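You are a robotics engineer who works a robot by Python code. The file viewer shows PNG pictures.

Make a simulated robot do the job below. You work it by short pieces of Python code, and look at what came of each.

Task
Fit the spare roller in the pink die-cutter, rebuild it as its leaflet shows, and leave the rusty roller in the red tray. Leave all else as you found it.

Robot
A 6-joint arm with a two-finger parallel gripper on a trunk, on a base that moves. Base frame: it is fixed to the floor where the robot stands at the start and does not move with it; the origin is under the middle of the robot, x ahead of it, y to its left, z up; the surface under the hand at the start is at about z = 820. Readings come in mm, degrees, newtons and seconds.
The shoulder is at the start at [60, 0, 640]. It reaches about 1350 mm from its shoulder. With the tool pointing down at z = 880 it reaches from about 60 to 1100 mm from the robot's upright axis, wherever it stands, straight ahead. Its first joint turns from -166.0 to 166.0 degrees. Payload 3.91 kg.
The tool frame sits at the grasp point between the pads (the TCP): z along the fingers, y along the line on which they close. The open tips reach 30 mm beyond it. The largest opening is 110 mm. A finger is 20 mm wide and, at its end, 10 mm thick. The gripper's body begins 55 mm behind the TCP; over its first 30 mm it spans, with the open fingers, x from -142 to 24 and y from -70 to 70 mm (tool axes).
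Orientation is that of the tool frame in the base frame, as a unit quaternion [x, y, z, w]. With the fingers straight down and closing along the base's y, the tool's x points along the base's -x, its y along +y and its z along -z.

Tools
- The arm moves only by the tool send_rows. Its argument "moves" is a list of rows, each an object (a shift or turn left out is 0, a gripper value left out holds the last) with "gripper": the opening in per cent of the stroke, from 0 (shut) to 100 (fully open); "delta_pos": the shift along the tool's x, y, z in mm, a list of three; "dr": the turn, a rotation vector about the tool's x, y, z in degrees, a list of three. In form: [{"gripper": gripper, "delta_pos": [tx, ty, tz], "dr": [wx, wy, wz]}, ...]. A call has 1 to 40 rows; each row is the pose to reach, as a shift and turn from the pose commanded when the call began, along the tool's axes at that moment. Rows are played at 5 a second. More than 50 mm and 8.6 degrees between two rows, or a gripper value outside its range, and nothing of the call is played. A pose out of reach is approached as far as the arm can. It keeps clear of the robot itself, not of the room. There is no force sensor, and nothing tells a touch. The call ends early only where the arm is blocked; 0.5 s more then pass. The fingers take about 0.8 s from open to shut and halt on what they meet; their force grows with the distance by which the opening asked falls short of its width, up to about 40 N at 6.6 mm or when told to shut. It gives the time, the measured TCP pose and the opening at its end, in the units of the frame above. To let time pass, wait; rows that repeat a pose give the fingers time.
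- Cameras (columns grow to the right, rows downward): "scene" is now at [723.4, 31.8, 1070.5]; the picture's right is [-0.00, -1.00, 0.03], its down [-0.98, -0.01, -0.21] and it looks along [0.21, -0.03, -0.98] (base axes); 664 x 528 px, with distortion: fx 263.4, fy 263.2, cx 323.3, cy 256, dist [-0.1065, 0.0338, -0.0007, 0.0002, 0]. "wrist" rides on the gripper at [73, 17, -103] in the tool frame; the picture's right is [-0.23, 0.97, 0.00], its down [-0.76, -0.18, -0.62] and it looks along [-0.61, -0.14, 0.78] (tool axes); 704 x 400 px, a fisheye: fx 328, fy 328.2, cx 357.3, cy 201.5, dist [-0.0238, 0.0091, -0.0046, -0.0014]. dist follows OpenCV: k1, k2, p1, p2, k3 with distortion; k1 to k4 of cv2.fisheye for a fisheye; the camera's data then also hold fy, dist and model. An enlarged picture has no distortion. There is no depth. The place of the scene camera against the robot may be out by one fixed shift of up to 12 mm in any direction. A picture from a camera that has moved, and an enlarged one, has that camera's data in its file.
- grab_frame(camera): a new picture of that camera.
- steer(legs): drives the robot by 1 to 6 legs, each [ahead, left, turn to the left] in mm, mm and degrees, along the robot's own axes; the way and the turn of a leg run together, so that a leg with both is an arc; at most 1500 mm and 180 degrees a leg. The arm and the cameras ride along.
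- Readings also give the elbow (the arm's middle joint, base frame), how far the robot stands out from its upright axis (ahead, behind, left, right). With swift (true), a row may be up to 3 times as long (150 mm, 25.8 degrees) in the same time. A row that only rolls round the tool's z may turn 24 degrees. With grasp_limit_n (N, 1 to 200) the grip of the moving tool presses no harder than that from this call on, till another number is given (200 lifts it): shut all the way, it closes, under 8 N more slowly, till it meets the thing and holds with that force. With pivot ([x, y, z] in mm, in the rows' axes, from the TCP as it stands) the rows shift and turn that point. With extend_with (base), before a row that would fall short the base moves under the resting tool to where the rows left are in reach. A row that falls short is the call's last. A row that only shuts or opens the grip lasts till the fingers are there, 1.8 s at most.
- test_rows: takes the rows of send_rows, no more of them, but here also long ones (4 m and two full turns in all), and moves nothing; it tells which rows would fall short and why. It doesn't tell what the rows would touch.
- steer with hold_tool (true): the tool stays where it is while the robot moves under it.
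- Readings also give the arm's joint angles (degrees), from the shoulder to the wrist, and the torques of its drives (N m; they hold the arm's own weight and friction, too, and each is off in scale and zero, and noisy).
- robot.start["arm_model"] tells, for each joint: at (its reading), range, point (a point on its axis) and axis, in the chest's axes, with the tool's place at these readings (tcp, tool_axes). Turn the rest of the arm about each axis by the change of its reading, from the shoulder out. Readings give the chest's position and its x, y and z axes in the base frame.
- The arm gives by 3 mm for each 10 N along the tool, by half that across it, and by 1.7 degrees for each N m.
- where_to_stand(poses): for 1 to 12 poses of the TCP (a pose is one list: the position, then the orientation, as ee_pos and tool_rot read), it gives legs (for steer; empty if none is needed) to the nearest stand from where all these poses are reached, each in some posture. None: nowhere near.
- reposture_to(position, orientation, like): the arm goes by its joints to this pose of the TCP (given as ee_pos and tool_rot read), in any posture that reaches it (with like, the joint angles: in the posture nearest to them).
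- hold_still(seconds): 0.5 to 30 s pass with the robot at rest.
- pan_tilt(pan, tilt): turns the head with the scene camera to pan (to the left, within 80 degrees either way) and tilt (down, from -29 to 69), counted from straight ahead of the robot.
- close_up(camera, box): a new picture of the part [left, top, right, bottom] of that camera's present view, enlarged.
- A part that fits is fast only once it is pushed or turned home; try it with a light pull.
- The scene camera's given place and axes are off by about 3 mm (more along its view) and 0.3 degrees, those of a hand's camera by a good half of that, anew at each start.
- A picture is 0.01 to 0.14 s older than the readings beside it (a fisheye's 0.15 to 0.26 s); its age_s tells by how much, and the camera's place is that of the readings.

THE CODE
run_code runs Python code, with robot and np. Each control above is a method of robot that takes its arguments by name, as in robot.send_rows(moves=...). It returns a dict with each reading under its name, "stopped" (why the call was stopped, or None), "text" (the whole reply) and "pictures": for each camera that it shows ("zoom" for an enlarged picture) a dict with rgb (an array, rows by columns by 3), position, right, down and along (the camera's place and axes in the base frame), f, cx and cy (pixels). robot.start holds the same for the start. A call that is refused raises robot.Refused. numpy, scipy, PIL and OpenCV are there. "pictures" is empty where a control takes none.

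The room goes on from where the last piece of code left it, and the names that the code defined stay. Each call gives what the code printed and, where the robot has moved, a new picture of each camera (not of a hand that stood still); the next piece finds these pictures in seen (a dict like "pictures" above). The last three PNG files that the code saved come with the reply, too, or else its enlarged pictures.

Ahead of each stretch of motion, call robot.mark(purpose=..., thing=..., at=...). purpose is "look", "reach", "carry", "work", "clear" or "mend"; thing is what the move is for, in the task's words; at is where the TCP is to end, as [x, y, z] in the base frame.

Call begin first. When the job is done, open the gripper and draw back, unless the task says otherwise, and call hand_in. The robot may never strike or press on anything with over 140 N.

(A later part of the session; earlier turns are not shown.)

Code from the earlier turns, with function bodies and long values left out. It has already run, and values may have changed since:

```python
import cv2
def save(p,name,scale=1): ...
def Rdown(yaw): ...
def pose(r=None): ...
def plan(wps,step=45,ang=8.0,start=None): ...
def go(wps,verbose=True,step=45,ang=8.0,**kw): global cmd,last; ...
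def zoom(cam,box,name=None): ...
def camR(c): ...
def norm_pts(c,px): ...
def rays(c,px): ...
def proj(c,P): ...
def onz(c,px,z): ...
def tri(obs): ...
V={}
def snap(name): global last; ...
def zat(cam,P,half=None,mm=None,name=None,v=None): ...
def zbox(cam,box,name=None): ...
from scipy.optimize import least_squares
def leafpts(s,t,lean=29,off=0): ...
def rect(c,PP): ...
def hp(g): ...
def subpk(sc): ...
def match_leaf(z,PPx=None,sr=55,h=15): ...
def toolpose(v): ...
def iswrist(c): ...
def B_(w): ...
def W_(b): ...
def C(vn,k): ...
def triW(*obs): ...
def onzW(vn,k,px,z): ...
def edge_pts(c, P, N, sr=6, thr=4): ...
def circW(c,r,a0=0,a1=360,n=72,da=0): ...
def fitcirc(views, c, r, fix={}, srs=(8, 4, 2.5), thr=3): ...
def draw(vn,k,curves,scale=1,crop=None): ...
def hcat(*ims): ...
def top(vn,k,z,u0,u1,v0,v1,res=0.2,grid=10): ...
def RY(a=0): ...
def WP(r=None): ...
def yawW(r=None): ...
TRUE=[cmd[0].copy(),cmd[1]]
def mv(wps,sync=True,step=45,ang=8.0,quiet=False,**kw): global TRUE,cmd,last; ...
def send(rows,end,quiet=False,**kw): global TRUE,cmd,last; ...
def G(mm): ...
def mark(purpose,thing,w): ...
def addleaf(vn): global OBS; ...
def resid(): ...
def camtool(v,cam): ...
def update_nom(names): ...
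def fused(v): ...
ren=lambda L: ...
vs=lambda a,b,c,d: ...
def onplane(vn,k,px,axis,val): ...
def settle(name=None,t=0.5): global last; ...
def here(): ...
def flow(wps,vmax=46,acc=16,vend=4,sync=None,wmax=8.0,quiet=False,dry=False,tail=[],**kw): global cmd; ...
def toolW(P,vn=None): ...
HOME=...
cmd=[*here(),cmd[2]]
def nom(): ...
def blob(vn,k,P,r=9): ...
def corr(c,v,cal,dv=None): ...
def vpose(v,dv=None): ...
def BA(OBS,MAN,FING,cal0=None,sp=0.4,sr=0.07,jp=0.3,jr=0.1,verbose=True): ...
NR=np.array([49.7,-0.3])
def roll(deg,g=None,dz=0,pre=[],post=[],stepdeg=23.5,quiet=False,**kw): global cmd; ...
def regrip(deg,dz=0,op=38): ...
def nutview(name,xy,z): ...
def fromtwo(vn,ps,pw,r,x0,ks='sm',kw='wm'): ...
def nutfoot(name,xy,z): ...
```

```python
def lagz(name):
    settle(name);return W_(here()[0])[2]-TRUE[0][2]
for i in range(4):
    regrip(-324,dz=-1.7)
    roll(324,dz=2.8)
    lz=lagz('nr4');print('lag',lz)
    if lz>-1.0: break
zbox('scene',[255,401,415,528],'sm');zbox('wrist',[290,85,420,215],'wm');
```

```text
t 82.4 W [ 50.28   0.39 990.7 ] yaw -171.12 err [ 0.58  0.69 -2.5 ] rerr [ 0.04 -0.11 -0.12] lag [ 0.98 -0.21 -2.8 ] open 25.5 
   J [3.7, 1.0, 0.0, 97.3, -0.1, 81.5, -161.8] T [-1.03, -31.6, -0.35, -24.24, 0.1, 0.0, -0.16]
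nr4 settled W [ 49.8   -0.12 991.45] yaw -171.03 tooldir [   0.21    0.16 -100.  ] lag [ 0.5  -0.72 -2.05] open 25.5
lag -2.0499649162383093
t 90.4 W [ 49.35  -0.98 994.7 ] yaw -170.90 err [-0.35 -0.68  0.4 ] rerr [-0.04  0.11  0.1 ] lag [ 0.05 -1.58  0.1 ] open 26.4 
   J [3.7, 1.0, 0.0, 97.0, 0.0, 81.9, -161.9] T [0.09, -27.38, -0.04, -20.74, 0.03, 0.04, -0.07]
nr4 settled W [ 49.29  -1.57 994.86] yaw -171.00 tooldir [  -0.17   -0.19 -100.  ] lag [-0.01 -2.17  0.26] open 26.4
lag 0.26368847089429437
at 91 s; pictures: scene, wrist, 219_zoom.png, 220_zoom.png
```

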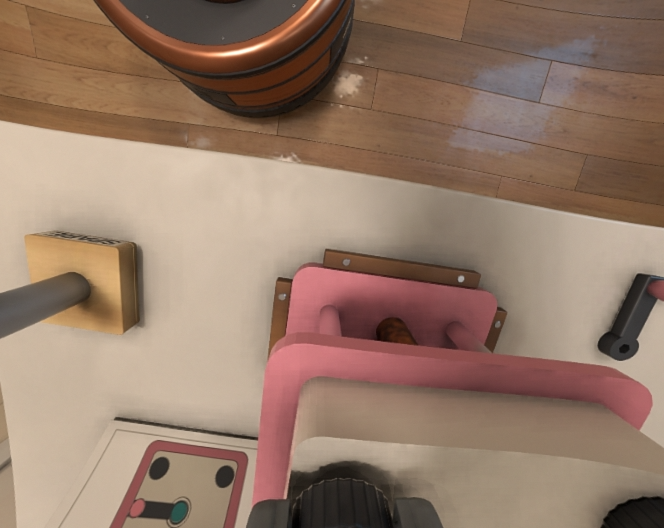

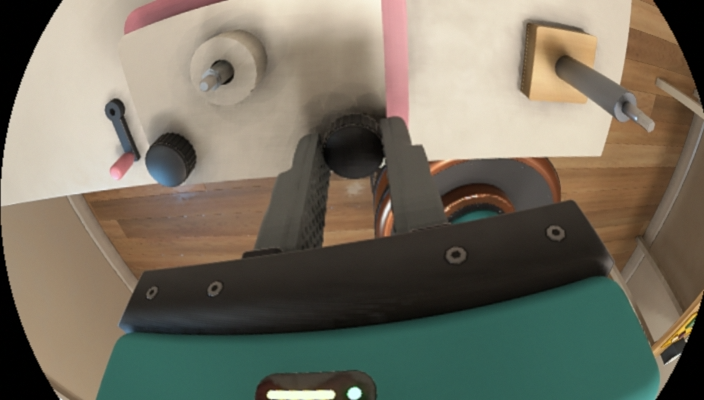

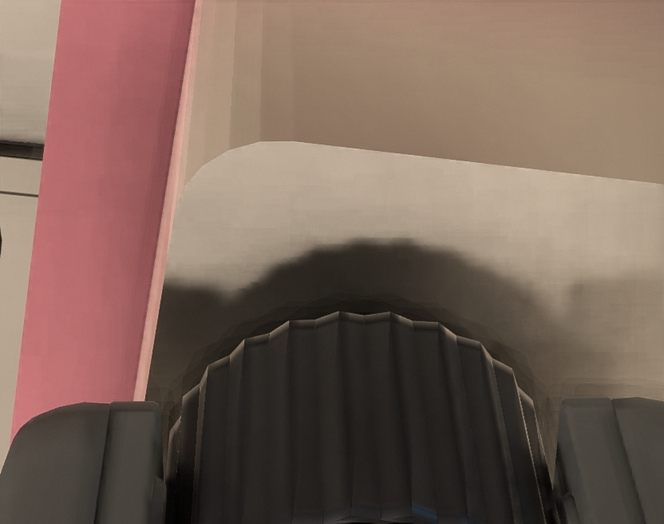

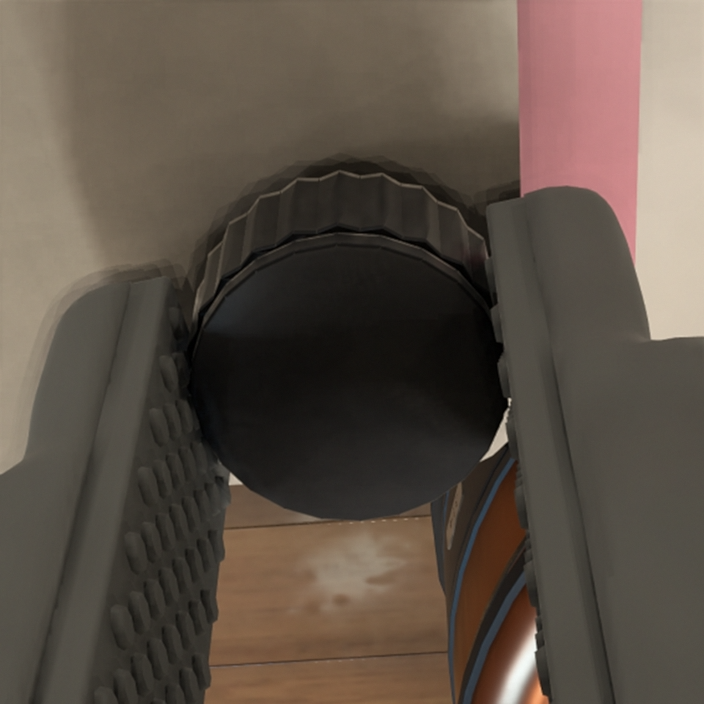

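```python
print(toolW(fromtwo('nr4',(365,311),(344,171),14,[49.5,-1,962]),'nr4'))
mark('carry','right thumb nut',[-340,110,852])
flow([{'w':[*NR,1003],'v':6},{'w':[*NR,1020]}],sync=nom(),vmax=20)
settle('nr5');zat('scene',B_([*NR,960]),half=60,name='sm');
```

```text
[ 0.61 -0.25 32.92]
t 92.2 W [  49.62    0.34 1018.9 ] yaw -170.90 err [-0.08  0.64 -1.1 ] rerr [-0.08  0.22  0.1 ] lag [ 0.32 -0.26 -1.4 ] open 26.4 
   J [3.7, 0.8, 0.0, 94.5, 0.1, 84.5, -161.9] T [-0.68, -26.9, -0.23, -21.06, -0.04, 0.14, -0.06]
nr5 settled W [  49.8    -1.41 1020.09] yaw -171.01 tooldir [  -0.08   -0.21 -100.  ] lag [ 0.5  -2.01 -0.21] open 26.4
at 93 s; pictures: scene, wrist, 226_zoom.png
```

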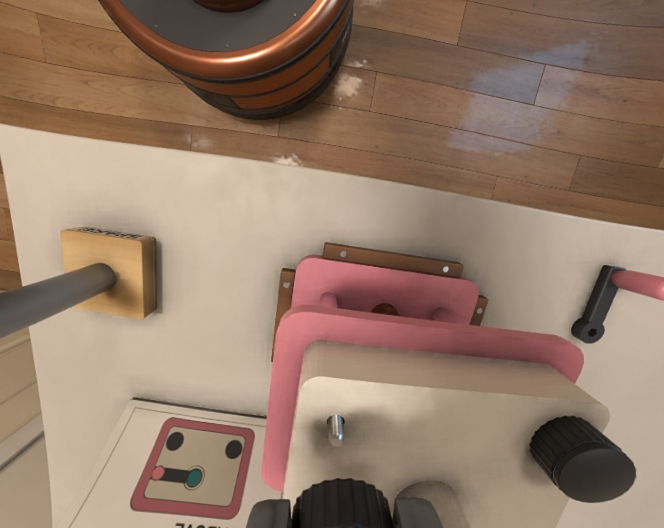

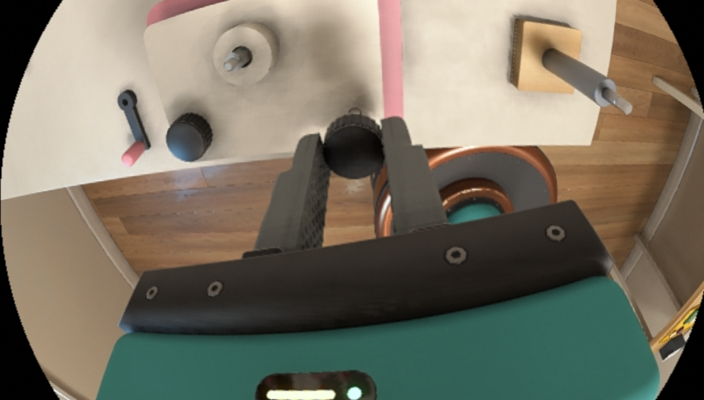

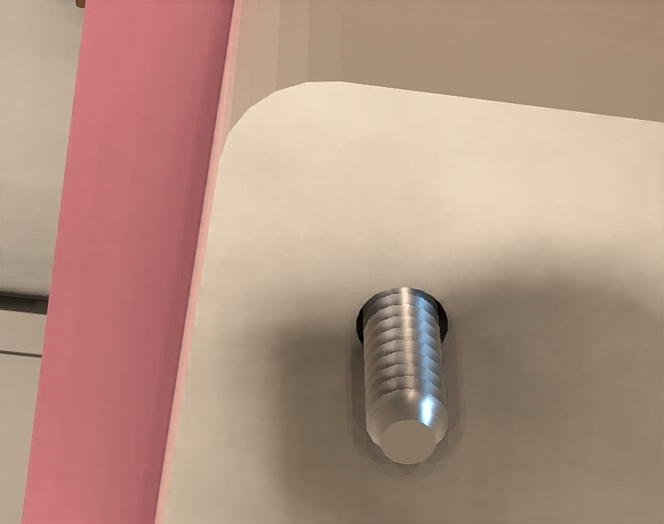

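```python
h=fitcirc([('nr5','sm',-10,60),('nr5','sm',120,200)],[49.5,-0.3,955.6],3.5,fix={2:955.6},srs=(14,6,3))
print('stud tip',onplane('nr5','sm',[407,442],1,h[1]))
u,w=HOME['nutR']
flow([{'w':[45,0,1045],'a':180},{'w':[-110,25,1050],'a':110},{'w':[-300,95,950],'a':20},{'w':[u,w,885],'a':0},{'w':[u,w,851.8],'v':16}],sync=nom(),vend=2)
mark('clear','right thumb nut',[u,w,890])
mv([{'g':G(42)}],sync=False)
settle('nr6');zbox('scene',[236,401,396,528],'sm');zbox('wrist',[290,85,420,215],'wm')
save(hcat(V['nr6']['z']['sm']['rgb'],V['nr6']['z']['wm']['rgb'][:524]),'a.png',0.7)
```

```text
circle [ 49.75  -0.18 955.6    3.  ] med res px 0.48 n 99
stud tip [[ 49.8   -0.18 964.28]]
t 99.3 W [-340.83  109.27  854.  ] yaw 0.29 err [-0.83 -0.73  2.2 ] rerr [ 0.06 -0.22  0.29] lag [-0.43 -1.63  1.9 ] open 26.4 
   J [-15.0, 35.2, 0.0, 63.2, -0.2, 81.4, 45.6] T [0.31, -59.3, 0.0, -20.47, -0.06, -0.26, -0.13]
t 100.4 W [-340.95  109.67  850.9 ] yaw 0.18 err [-0.95 -0.33 -0.9 ] rerr [-0.06  0.22  0.18] lag [-0.55 -1.23 -1.2 ] open 42.3 
   J [-14.9, 35.1, 0.0, 63.4, 0.1, 81.0, 45.5] T [0.59, -61.35, -0.03, -20.66, -0.09, -0.04, -0.16]
nr6 settled W [-339.89  110.45  852.2 ] yaw 0.17 tooldir [  -0.41    0.03 -100.  ] lag [ 0.51 -0.45  0.1 ] open 42.3
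at 101 s; pictures: scene, wrist, a.png
```

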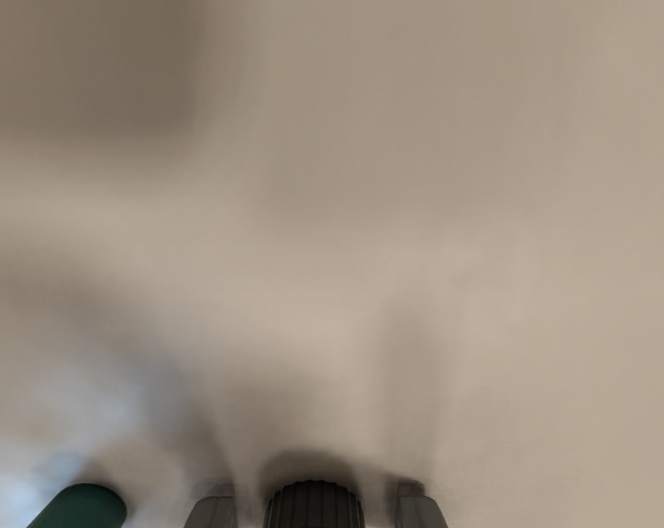

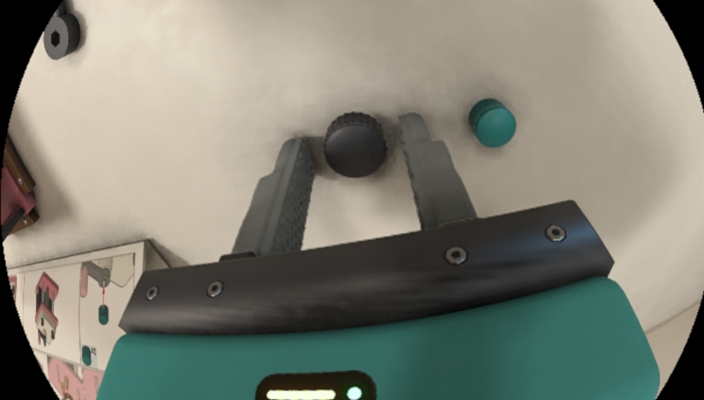

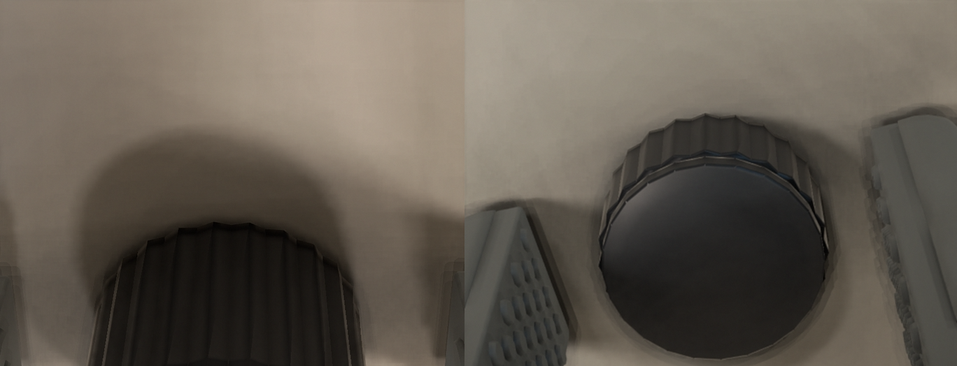

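```python
x=fromtwo('nr6',(218/.7,221/.7),(708/.7-664,113/.7),14,[-340,110,819.5]);print(x);HOME['nutR']=tuple(x[:2])
NL=np.array([-50.3,-0.3])
mark('reach','left thumb nut',[*NL,988])
flow([{'w':[-340,110,885],'a':0},{'w':[-220,55,1010],'a':-55},{'w':[-80,5,1040],'a':-115},{'w':[*NL,1025],'a':-130},{'w':[*NL,1008]}],sync=nom())
settle('nl0')
zat('scene',B_([*NL,968]),half=75,name='sm');zat('wrist',B_([*NL,968]),half=60,name='wm')
nL=fitcirc([('nl0','sm',90,200),('nl0','wm',-110,20)],[*NL,968.5],13.3,srs=(14,6,3))
save(hcat(draw('nl0','sm',[circW(nL[:3],nL[3])]),draw('nl0','wm',[circW(nL[:3],nL[3])])),'a.png',0.7)
```

```text
[-340.91  109.14  819.57]
t 105.8 W [ -50.28    0.78 1007.4 ] yaw -130.11 err [ 0.02  1.08 -0.6 ] rerr [ 0.16 -0.01 -0.11] lag [ 0.42  0.18 -0.9 ] open 42.3 
   J [-4.0, 5.8, 0.0, 89.9, -0.2, 84.0, 164.9] T [0.17, -31.92, -0.27, -20.63, -0.14, -0.02, -0.14]
nl0 settled W [ -49.58    0.17 1008.07] yaw -130.07 tooldir [   0.3     0.31 -100.  ] lag [ 1.12 -0.43 -0.23] open 42.3
circle [-50.56  -0.38 967.78  13.37] med res px 0.25 n 103
at 106 s; pictures: scene, wrist, a.png
```

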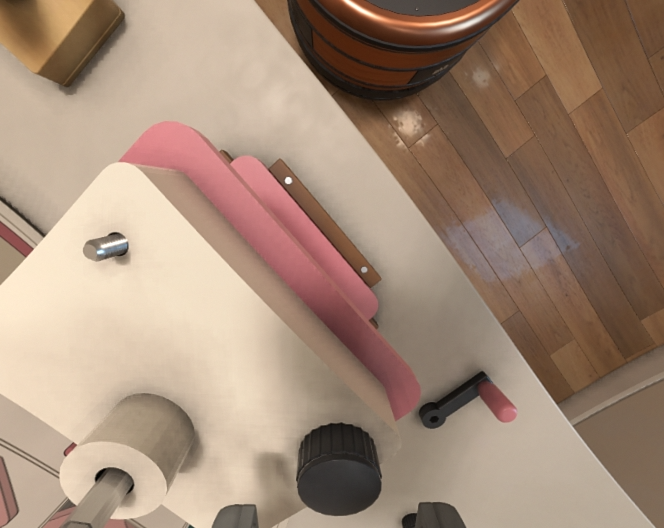

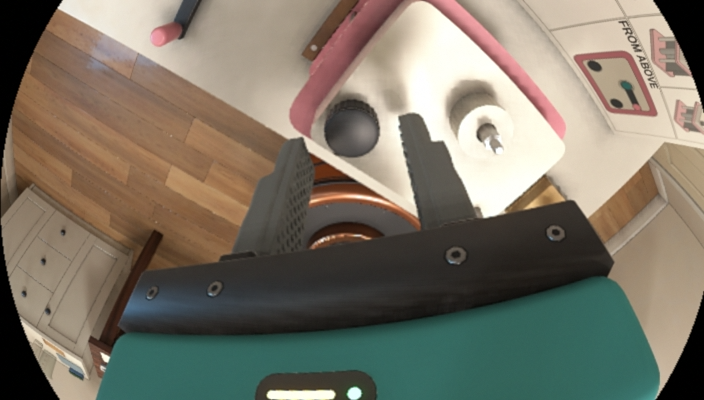

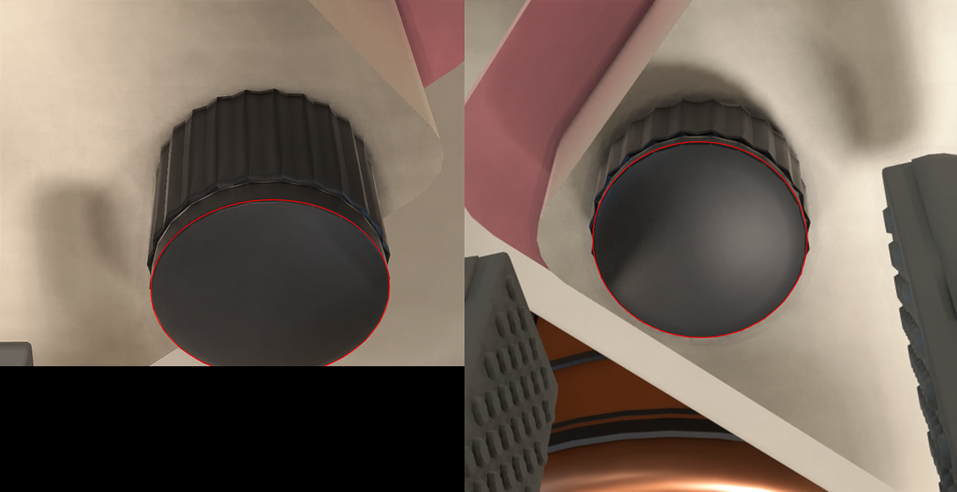

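```python
NL=np.array([-50.5,-0.3])
flow([{'w':[*NL,998],'a':-130},{'w':[*NL,988]}],sync=nom(),vmax=20,vend=2,tail=[{'g':0}],quiet=True)
mark('work','left thumb nut',[*NL,994])
roll(326,dz=1.0)
for i in range(2):
    regrip(-326);roll(326,dz=1.0)
regrip(-326);roll(326,dz=2.7)
lz=lagz('nl4');print('lag',lz)
for i in range(2):
    if lz>-0.9: break
    regrip(-326,dz=-1.7);roll(326,dz=2.8)
    lz=lagz('nl4');print('lag',lz)
zbox('scene',[255,401,415,528],'sm');zbox('wrist',[290,85,420,215],'wm')
save(hcat(V['nl4']['z']['sm']['rgb'],V['nl4']['z']['wm']['rgb'][:524]),'a.png',0.7)
```

```text
t 111.2 W [-49.92  -0.41 989.8 ] yaw -163.92 err [ 0.58 -0.11  0.8 ] rerr [-0.06 -0.15  0.08] lag [ 0.98 -1.01  0.5 ] open 26.6 
   J [-4.0, 6.0, 0.0, 91.7, 0.0, 82.3, -161.2] T [1.45, -32.92, -0.18, -22.05, -0.21, -0.59, -0.01]
t 118.8 W [-49.96   0.04 990.7 ] yaw -164.17 err [0.54 0.34 0.7 ] rerr [-0.2   0.16 -0.17] lag [ 0.94 -0.56  0.4 ] open 26.5 
   J [-4.0, 6.0, 0.0, 91.6, 0.2, 82.2, -161.0] T [0.77, -32.81, -0.11, -22.55, -0.43, -0.19, -0.11]
t 126.4 W [-49.72  -0.17 992.  ] yaw -164.28 err [0.78 0.13 1.  ] rerr [-0.01 -0.26 -0.28] lag [ 1.18 -0.77  0.7 ] open 25.4 
   J [-4.1, 6.0, 0.0, 91.5, -0.1, 82.5, -160.9] T [1.08, -30.79, -0.24, -20.61, -0.59, -0.39, -0.06]
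t 134.5 W [-51.07   0.54 993.6 ] yaw -163.81 err [-0.57  0.84 -0.1 ] rerr [-0.11 -0.05  0.19] lag [-0.17 -0.06 -0.4 ] open 25.9 
   J [-4.0, 5.9, 0.0, 91.4, 0.1, 82.6, -161.3] T [0.43, -36.42, -0.21, -23.21, -0.3, 0.26, -0.13]
nl4 settled W [-50.4   -0.44 992.92] yaw -163.89 tooldir [  -0.01   -0.31 -100.  ] lag [ 0.5  -1.04 -1.08] open 25.9
lag -1.0800284916053897
t 142.6 W [-51.04   0.1  994.8 ] yaw -164.28 err [-0.54  0.4   0.  ] rerr [-0.21 -0.09 -0.28] lag [-0.14 -0.5  -0.3 ] open 26.8 
   J [-4.0, 5.9, 0.0, 91.3, 0.0, 82.7, -161.0] T [-0.56, -31.92, -0.2, -21.08, -0.06, 0.14, -0.04]
nl4 settled W [-50.04  -1.17 995.03] yaw -164.24 tooldir [  -0.05   -0.08 -100.  ] lag [ 0.86 -1.77 -0.07] open 26.8
lag -0.07358879131425056
at 143 s; pictures: scene, wrist, a.png
```

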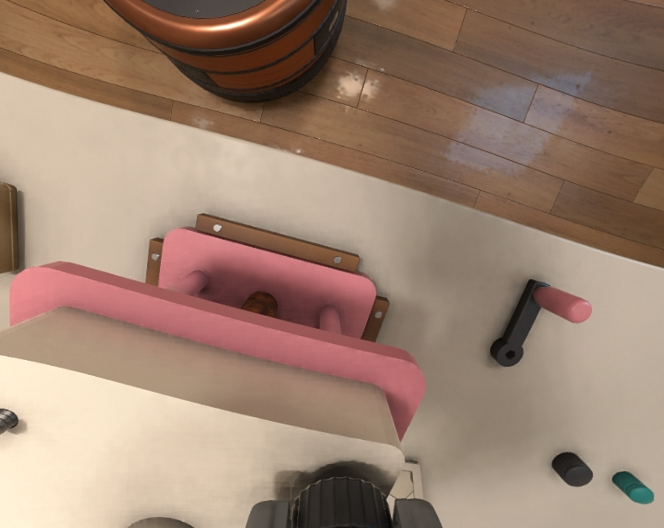

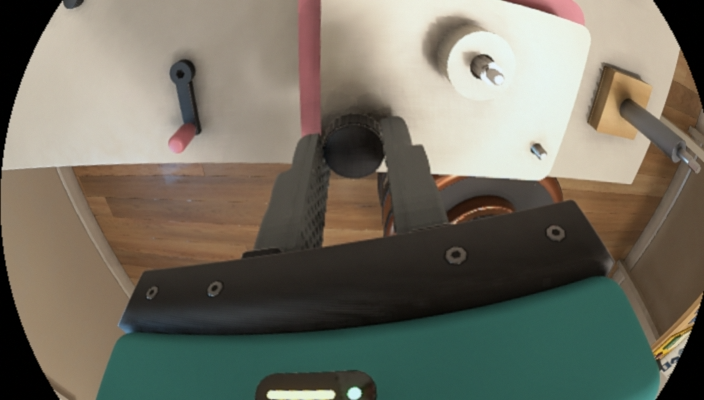

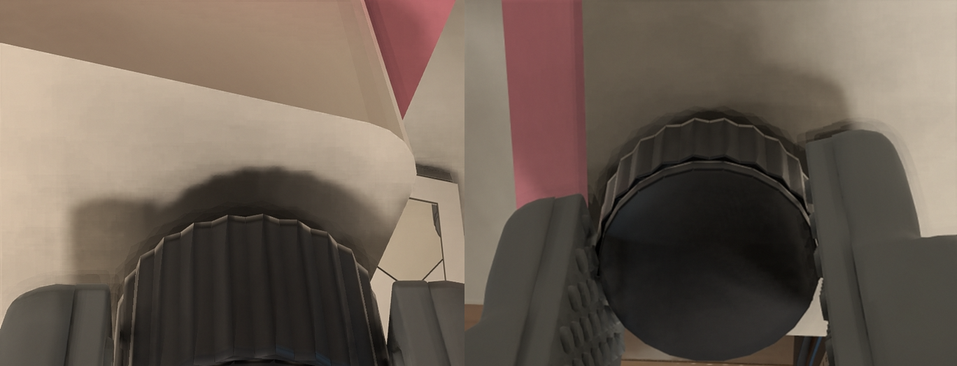

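```python
print(toolW(fromtwo('nl4',(248/.7,213/.7),(712/.7-664,118/.7),14,[-50,-1,962]),'nl4'))
HOME['nutL']=(-284,110);HOME['bushB']=(-340,158);HOME['bushF']=(-284,62)
u,w=HOME['nutL']
mark('carry','left thumb nut',[u,w,852])
flow([{'w':[*NL,1003],'v':7},{'w':[*NL,1025],'a':-166},{'w':[-110,15,1040],'a':140},{'w':[-200,55,1000],'a':70},{'w':[-275,100,930],'a':15},{'w':[u,w,885],'a':0},{'w':[u,w,852.3],'v':16}],sync=nom(),vend=2)
mark('clear','left thumb nut',[u,w,890])
mv([{'g':G(42)}],sync=False)
settle('nl6');zbox('scene',[236,401,396,528],'sm');zbox('wrist',[290,85,420,215],'wm')
save(hcat(V['nl6']['z']['sm']['rgb'],V['nl6']['z']['wm']['rgb'][:524]),'a.png',0.7)
AX=np.array([-0.6,43.8])
mark('reach','cover',[*AX,988])
flow([{'w':[u,w,885],'a':0},{'w':[-210,75,1010]},{'w':[-60,46,1055],'g':G(46)},{'w':[*AX,1045]},{'w':[*AX,1025]}],sync=nom())
settle('cv0')
zat('scene',B_([*AX,974]),half=75,name='sm');zat('wrist',B_([*AX,974]),half=60,name='wm')
b=fitcirc([('cv0','sm',0,360),('cv0','wm',0,360)],[*AX,973.6],15,srs=(14,6,3),thr=0.8)
save(hcat(draw('cv0','sm',[circW(b[:3],b[3])]),draw('cv0','wm',[circW(b[:3],b[3])])),'b.png',0.8)
```

```text
[ 0.41  0.41 33.53]
t 149.8 W [-284.29  109.9   854.2 ] yaw 0.29 err [-0.29 -0.1   1.9 ] rerr [ 0.06 -0.22  0.29] lag [ 0.11 -1.    1.6 ] open 26.8 
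   J [-12.4, 30.7, 0.0, 70.6, -0.2, 78.4, 43.1] T [0.11, -56.61, 0.01, -20.74, -0.06, -0.21, -0.14]
t 150.3 W [-284.51  109.3   854.5 ] yaw 0.29 err [-0.51 -0.7   2.2 ] rerr [ 0.09 -0.33  0.29] lag [-0.11 -1.6   1.9 ] open 41.4 
   J [-12.4, 30.7, 0.0, 70.6, -0.3, 78.5, 43.1] T [-0.59, -56.99, -0.24, -21.09, -0.17, -0.07, -0.06]
nl6 settled W [-284.39  109.58  853.85] yaw 0.15 tooldir [   0.46    0.14 -100.  ] lag [ 0.01 -1.32  1.25] open 41.4
t 154.5 W [   0.66   45.21 1025.4 ] yaw 0.15 err [1.26 1.41 0.4 ] rerr [ 0.25 -0.05  0.15] lag [1.66 0.51 0.1 ] open 45.4 
   J [1.6, 6.9, 0.0, 86.7, 0.0, 86.0, 29.0] T [-0.69, -33.04, -0.05, -20.84, -0.05, -0.23, -0.07]
cv0 settled W [   0.17   44.36 1025.58] yaw 0.11 tooldir [   0.01    0.28 -100.  ] lag [ 1.17 -0.34  0.28] open 45.4
circle [  0.28  43.62 973.63  14.97] med res px 0.55 n 130
at 155 s; pictures: scene, wrist, a.png, b.png
```

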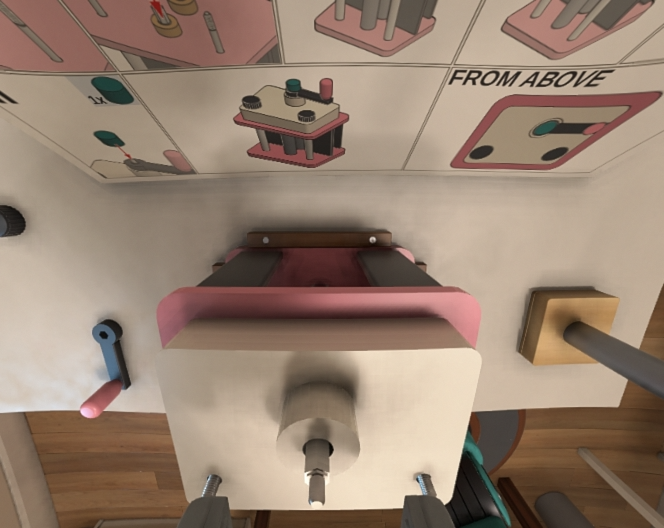

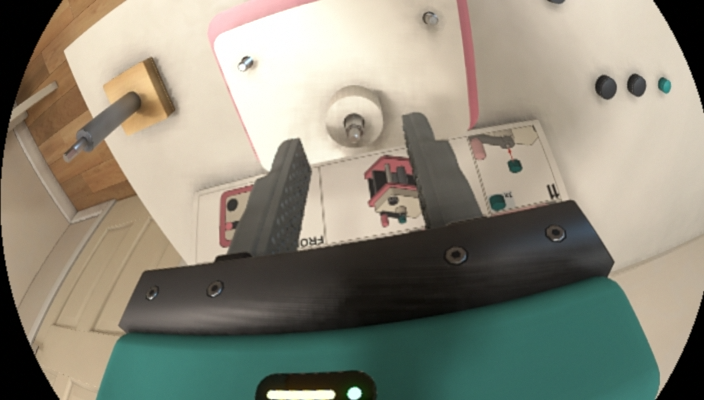

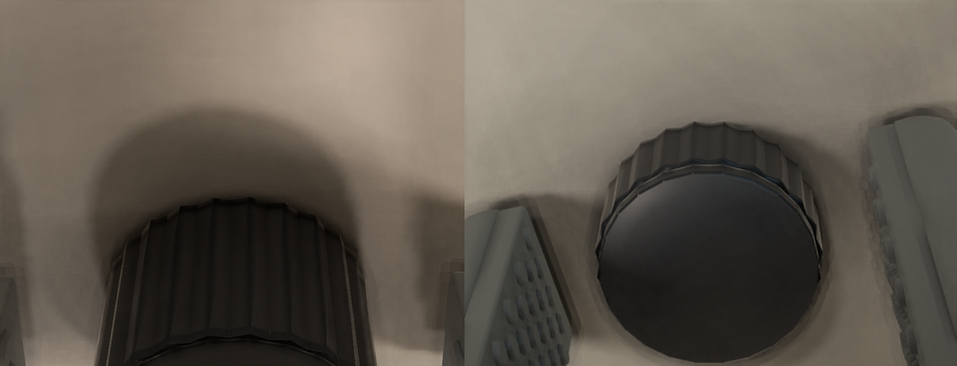

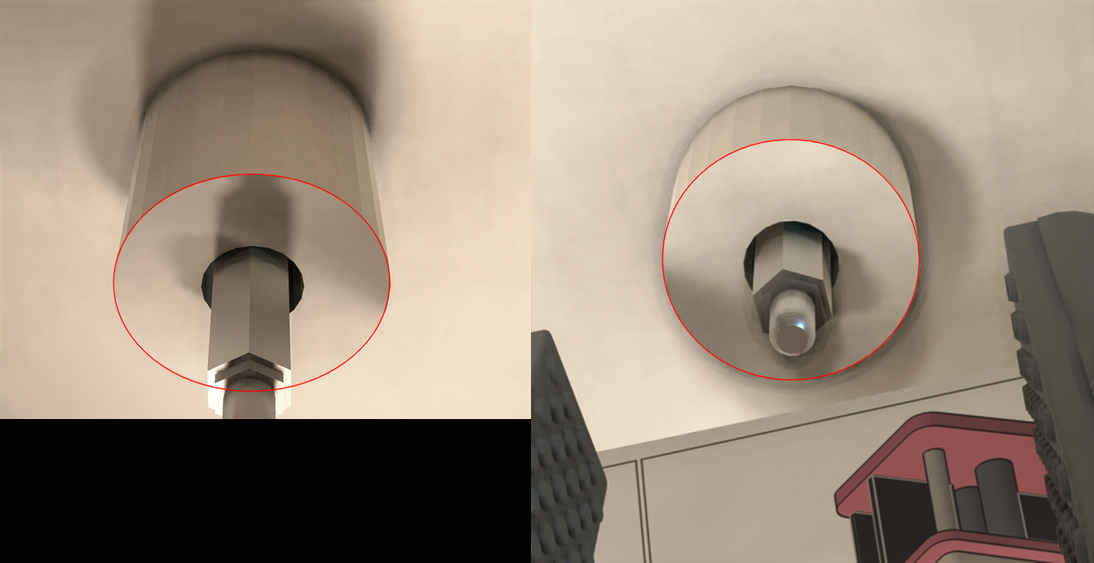

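```python
x=fromtwo('nl6',(232/.7,197/.7),(708/.7-664,122/.7),14,[-284,110,819.5]);print(x);HOME['nutL']=tuple(x[:2])
zat('wrist',B_([*NR,960]),half=25,name='wR');zat('wrist',B_([*NL,960]),half=25,name='wL');zat('scene',B_([*NR,958]),half=45,name='sR');zat('scene',B_([*NL,958]),half=45,name='sL')
flow([{'w':[*AX,1000],'a':0},{'w':[*AX,988.5]}],sync=nom(),vmax=22,vend=2,tail=[{'g':0}])
settle('cv1');zat('wrist',B_([*NR,957]),half=28,name='wR');zat('wrist',B_([*NL,957]),half=28,name='wL')
save(hcat(V['cv0']['z']['wR']['rgb'],V['cv0']['z']['wL']['rgb'],V['cv1']['z']['wR']['rgb'],V['cv1']['z']['wL']['rgb']),'a.png',0.5)
mark('work','cover',[*AX,1065])
flow([{'w':[*AX,1003],'v':7},{'w':[*AX,1030],'v':12}],vmax=20)
settle('cv2');
```

```text
[-284.37  109.81  820.02]
t 156.5 W [ -0.51  44.04 988.9 ] yaw 0.15 err [0.09 0.24 0.4 ] rerr [0.22 0.06 0.15] lag [ 0.49 -0.66  0.1 ] open 29.0 
   J [1.6, 6.9, 0.0, 90.6, 0.0, 82.1, 29.0] T [0.02, -33.14, 0.06, -20.68, -0.25, 0.0, -0.12]
cv1 settled W [ -0.08  43.49 988.95] yaw 0.13 tooldir [  -0.09    0.17 -100.  ] lag [ 0.92 -1.21  0.15] open 29.0
t 158.5 W [  -1.02   44.32 1031.1 ] yaw 0.15 err [-0.42  0.52  1.1 ] rerr [ 0.25 -0.05  0.15] lag [-0.02 -0.38  0.8 ] open 29.0 
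   J [1.5, 6.9, 0.0, 86.3, 0.0, 86.5, 29.1] T [-0.54, -34.32, -0.02, -21.68, -0.03, -0.1, -0.09]
cv2 settled W [  -0.66   43.97 1030.48] yaw 0.11 tooldir [   0.02    0.25 -100.  ] lag [ 0.34 -0.73  0.18] open 29.0
at 159 s; pictures: scene, wrist, a.png
```

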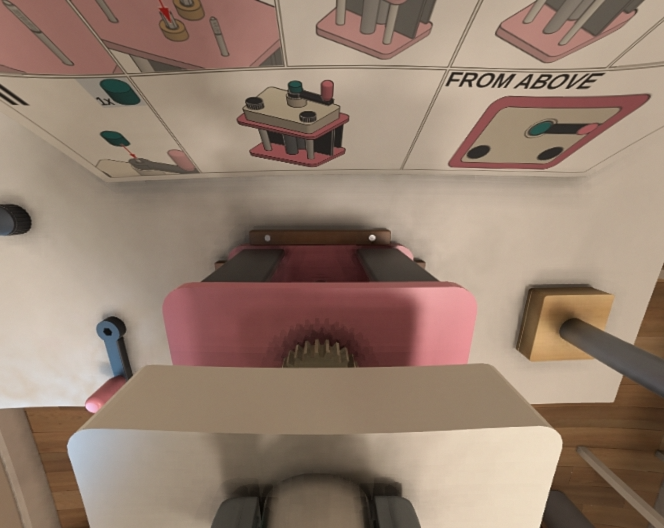

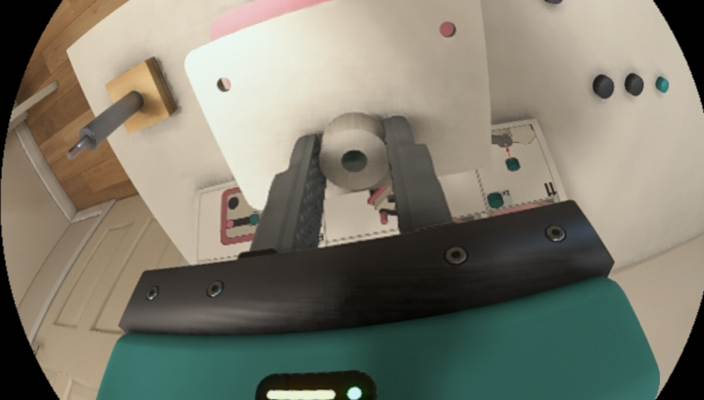

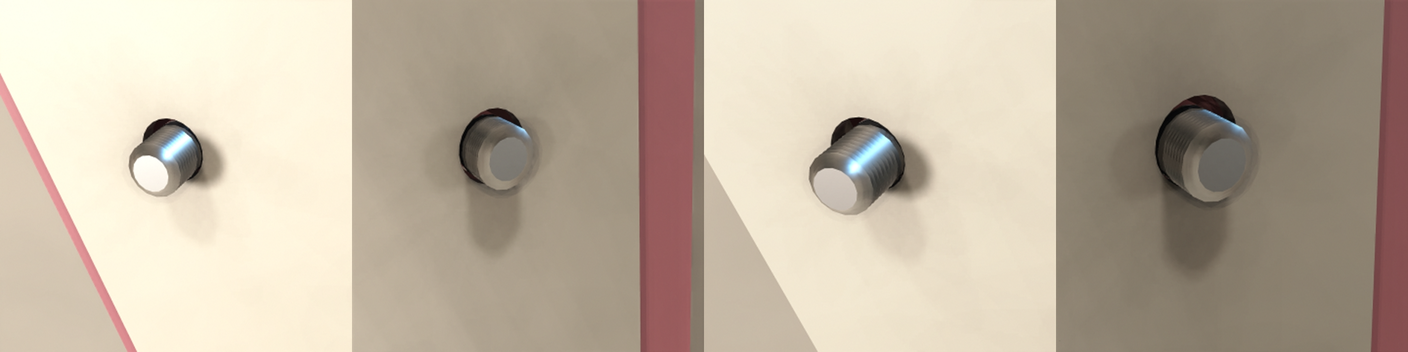

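```python
zat('wrist',B_([*NR,997]),half=28,name='wR');zat('wrist',B_([*NL,997]),half=28,name='wL');zbox('scene',[230,330,410,470],'sb')
hR=fitcirc([('cv2','wR',0,360)],[49.5,0.2,997.1],3.5,fix={2:997.1},srs=(20,8,3));hL=fitcirc([('cv2','wL',0,360)],[-50.8,0.2,997.1],3.5,fix={2:997.1},srs=(20,8,3))
t=onzW('cv2','scene',[[150,432],[320,433.5],[480,429]],997.1);print(t)
b=onplane('cv2','scene',[[200,366],[320,366],[440,365]],1,t[1,1]);print(b)
hb=W_(here()[0])[2]-b[1,2];print('cover bottom below TCP',hb)
HOME['cover']=(-320,-10);u,w=HOME['cover']
mark('carry','cover',[u,w,819.6+hb])
flow([{'w':[*AX,1052],'v':20},{'w':[AX[0]-3,AX[1],1072]},{'w':[-160,18,1068]},{'w':[u+6,w,965]},{'w':[u,w,905]},{'w':[u,w,819.2+hb],'v':16}],vend=2)
settle('cv3')
```

```text
circle [ 49.66   0.24 997.1    3.59] med res px 0.23 n 72
circle [-50.67  -0.18 997.1    3.58] med res px 0.23 n 72
[[-43.83  71.44 997.1 ]
 [  0.47  72.43 997.1 ]
 [ 42.15  72.12 997.1 ]]
[[-41.79  72.43 970.8 ]
 [  0.35  72.43 969.74]
 [ 42.7   72.43 970.61]]
cover bottom below TCP 60.73910036737436
t 163.0 W [-321.37  -10.55  879.7 ] yaw 0.15 err [-1.37 -0.55 -0.24] rerr [ 0.14 -0.08  0.15] lag [-0.97 -1.45 -0.54] open 29.0 
   J [-19.9, 24.5, 0.0, 77.7, -0.1, 77.5, 50.6] T [0.48, -52.54, -0.38, -21.12, -0.1, -0.1, -0.14]
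cv3 settled W [-320.93  -10.07  879.86] yaw 0.12 tooldir [   0.1     0.19 -100.  ] lag [-0.53 -0.97 -0.38] open 29.0
at 164 s; pictures: scene, wrist, 291_zoom.png, 292_zoom.png, 293_zoom.png
```

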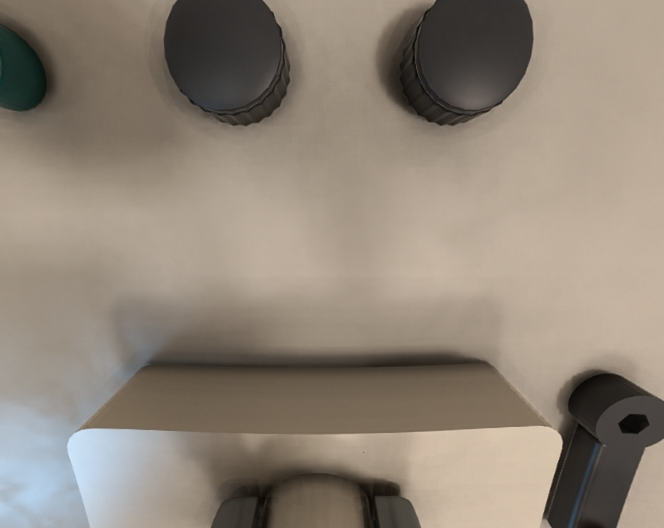

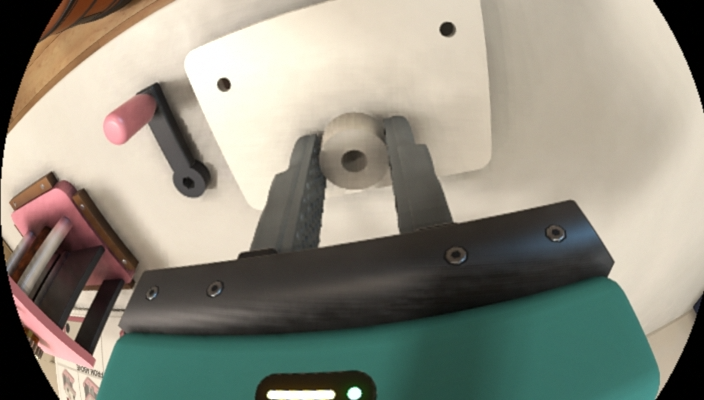

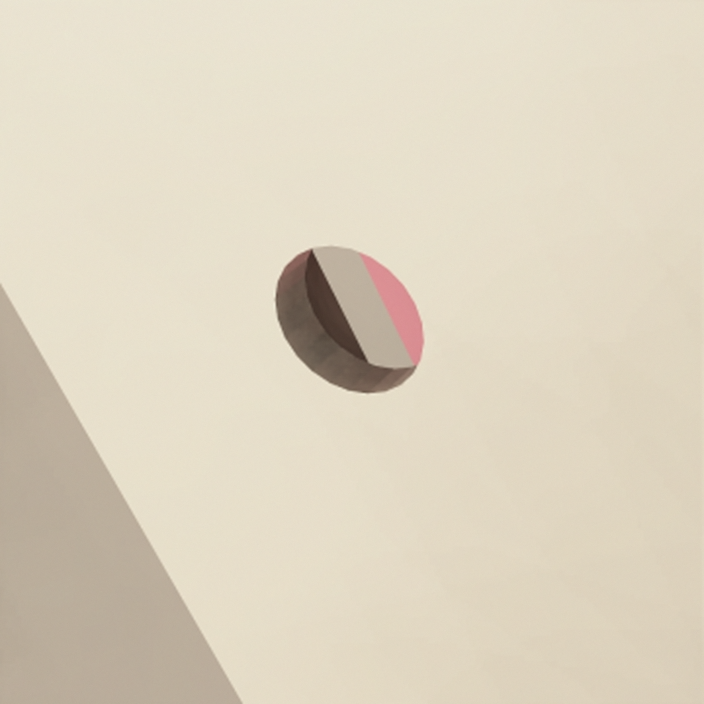

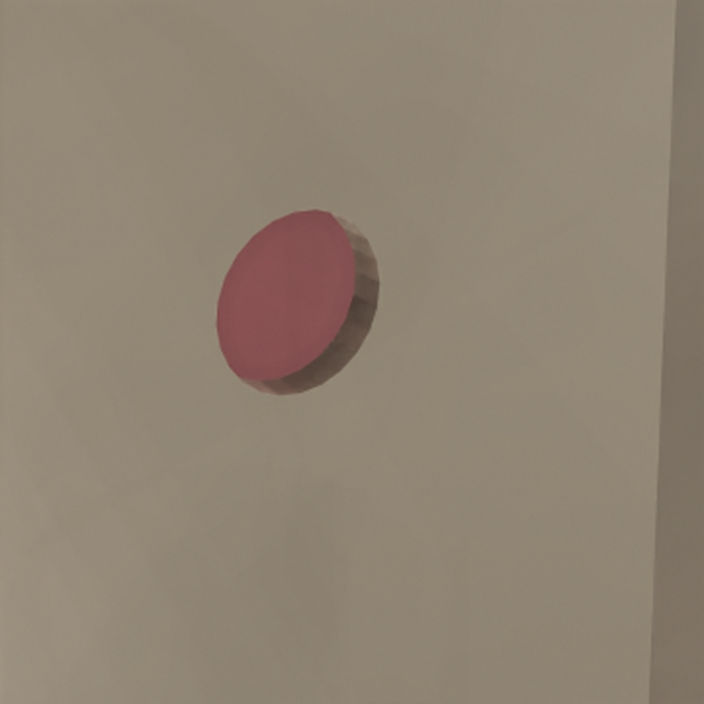

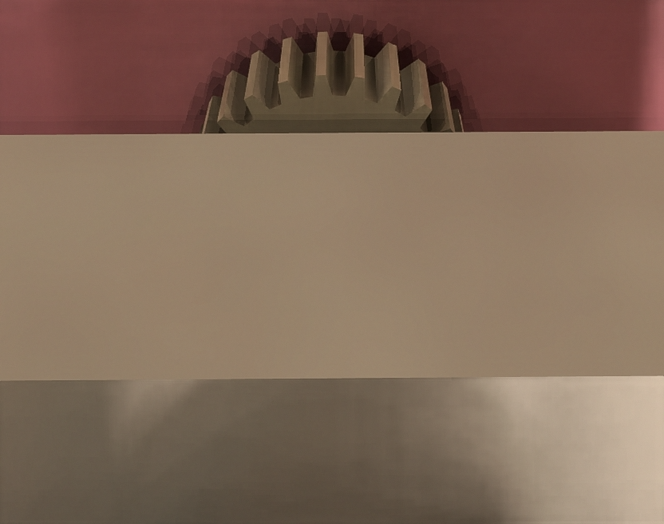

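```python
t=onzW('cv2','sb',[[330,378]],997.1);print(t,onplane('cv2','sb',[[330,133]],1,t[0,1]))
mv([{'w':W_(cmd[0])-[0,0,1.6]},{'n':1}],sync=False,quiet=True)
mark('clear','cover',[-320,-10,920])
mv([{'g':G(46)}],sync=False)
settle('cv4');zat('scene',B_([-321,-10,858]),half=80,name='sm');zat('wrist',B_([-321,-10,863]),half=60,name='wm')
b=fitcirc([('cv4','wm',0,360)],[-321,-10.5,863.8],15,fix={2:863.8},srs=(14,6,3),thr=0.8);HOME['cover']=tuple(b[:2])
mark('reach','gears',[0,18,968])
flow([{'w':[-320,-10,915],'a':0},{'w':[-230,0,1010]},{'w':[-60,14,1050],'g':G(46)},{'w':[-0.6,17,1040]},{'w':[-0.6,17,1012]}],sync=nom())
settle('g0')
zat('scene',B_([-.6,30,945]),half=85,name='sm');zat('wrist',B_([-.6,30,945]),half=62,name='wm')
save(hcat(cv2.resize(V['g0']['z']['sm']['rgb'],None,fx=1.35,fy=1.35),V['g0']['z']['wm']['rgb']),'a.png')
```

```text
[[  0.28  72.15 997.1 ]] [[  0.06  72.15 970.44]]
t 164.9 W [-321.25  -10.36  877.8 ] yaw 0.15 err [-1.25 -0.36 -0.54] rerr [ 0.14 -0.08  0.15] lag [-0.85 -1.26 -0.84] open 46.0 
   J [-19.8, 24.5, 0.0, 77.9, -0.2, 77.4, 50.5] T [0.04, -50.7, -0.18, -21.16, -0.07, -0.07, -0.13]
cv4 settled W [-320.54  -10.    879.03] yaw 0.13 tooldir [   0.16    0.22 -100.  ] lag [-0.14 -0.9   0.39] open 46.0
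circle [-320.12   -9.71  863.8    14.94] med res px 0.27 n 70
t 169.1 W [   0.31   17.65 1012.3 ] yaw 0.15 err [0.91 0.65 0.3 ] rerr [ 0.03 -0.11  0.15] lag [ 1.31 -0.25 -0.  ] open 46.0 
   J [0.4, 4.6, 0.0, 90.9, -0.1, 84.3, 30.2] T [-0.68, -30.6, -0.15, -20.96, 0.02, -0.24, -0.07]
g0 settled W [  -0.42   16.43 1011.83] yaw 0.12 tooldir [   0.14    0.09 -100.  ] lag [ 0.58 -1.47 -0.47] open 46.0
at 170 s; pictures: scene, wrist, a.png
```

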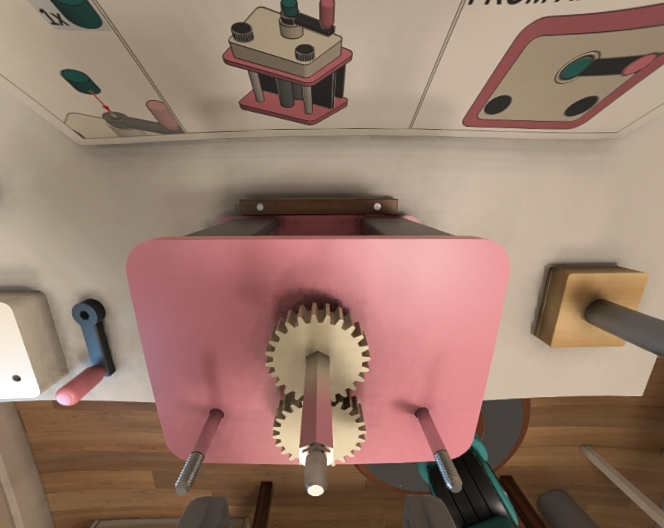

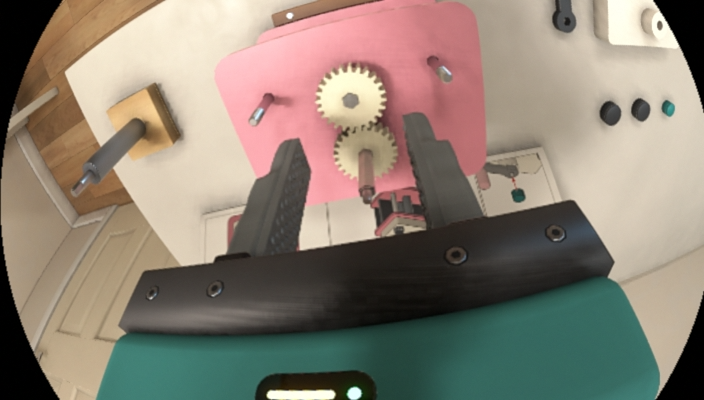

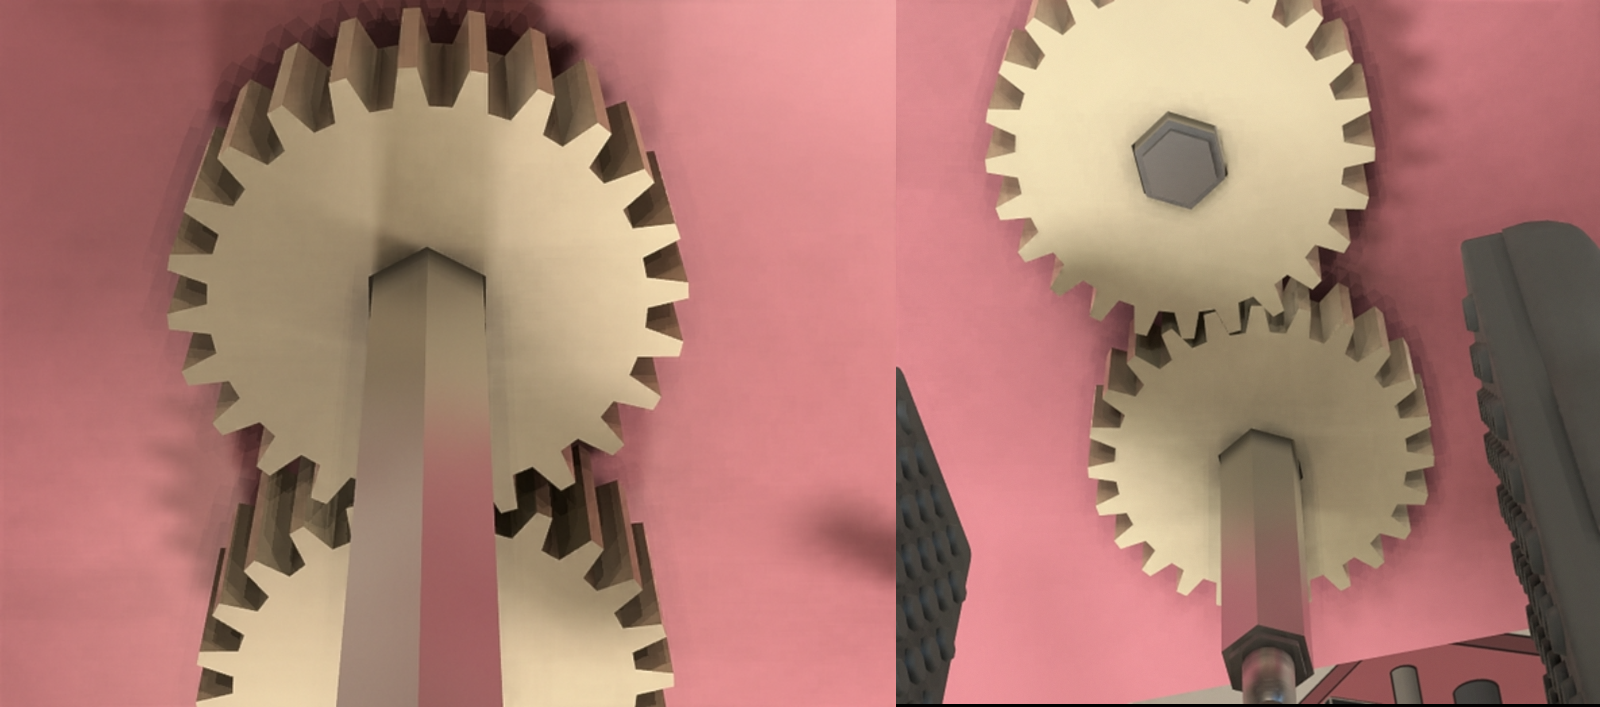

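```python
zat('scene',B_([-.6,44,945]),half=66,name='sB');zat('scene',B_([-.6,6,945]),half=62,name='sF');zat('wrist',B_([-.6,44,945]),half=45,name='wB');zat('wrist',B_([-.6,6,945]),half=45,name='wF')
zbox('scene',[110,190,330,364],'sPL');zbox('scene',[300,190,520,364],'sPR');zbox('scene',[140,370,340,528],'sPL2');zbox('scene',[300,370,500,528],'sPR2');zbox('wrist',[200,0,380,140],'wPR');zbox('wrist',[370,0,510,130],'wPL')
save(np.vstack([hcat(top('g0','sB',946,-25,25,19,69,0.08,5),top('g0','wB',946,-25,25,19,69,0.08,5)),hcat(top('g0','sF',946,-25,25,-19,31,0.08,5),top('g0','wF',946,-25,25,-19,31,0.08,5))]),'a.png')
```

```text
at 170 s; pictures: a.png
```

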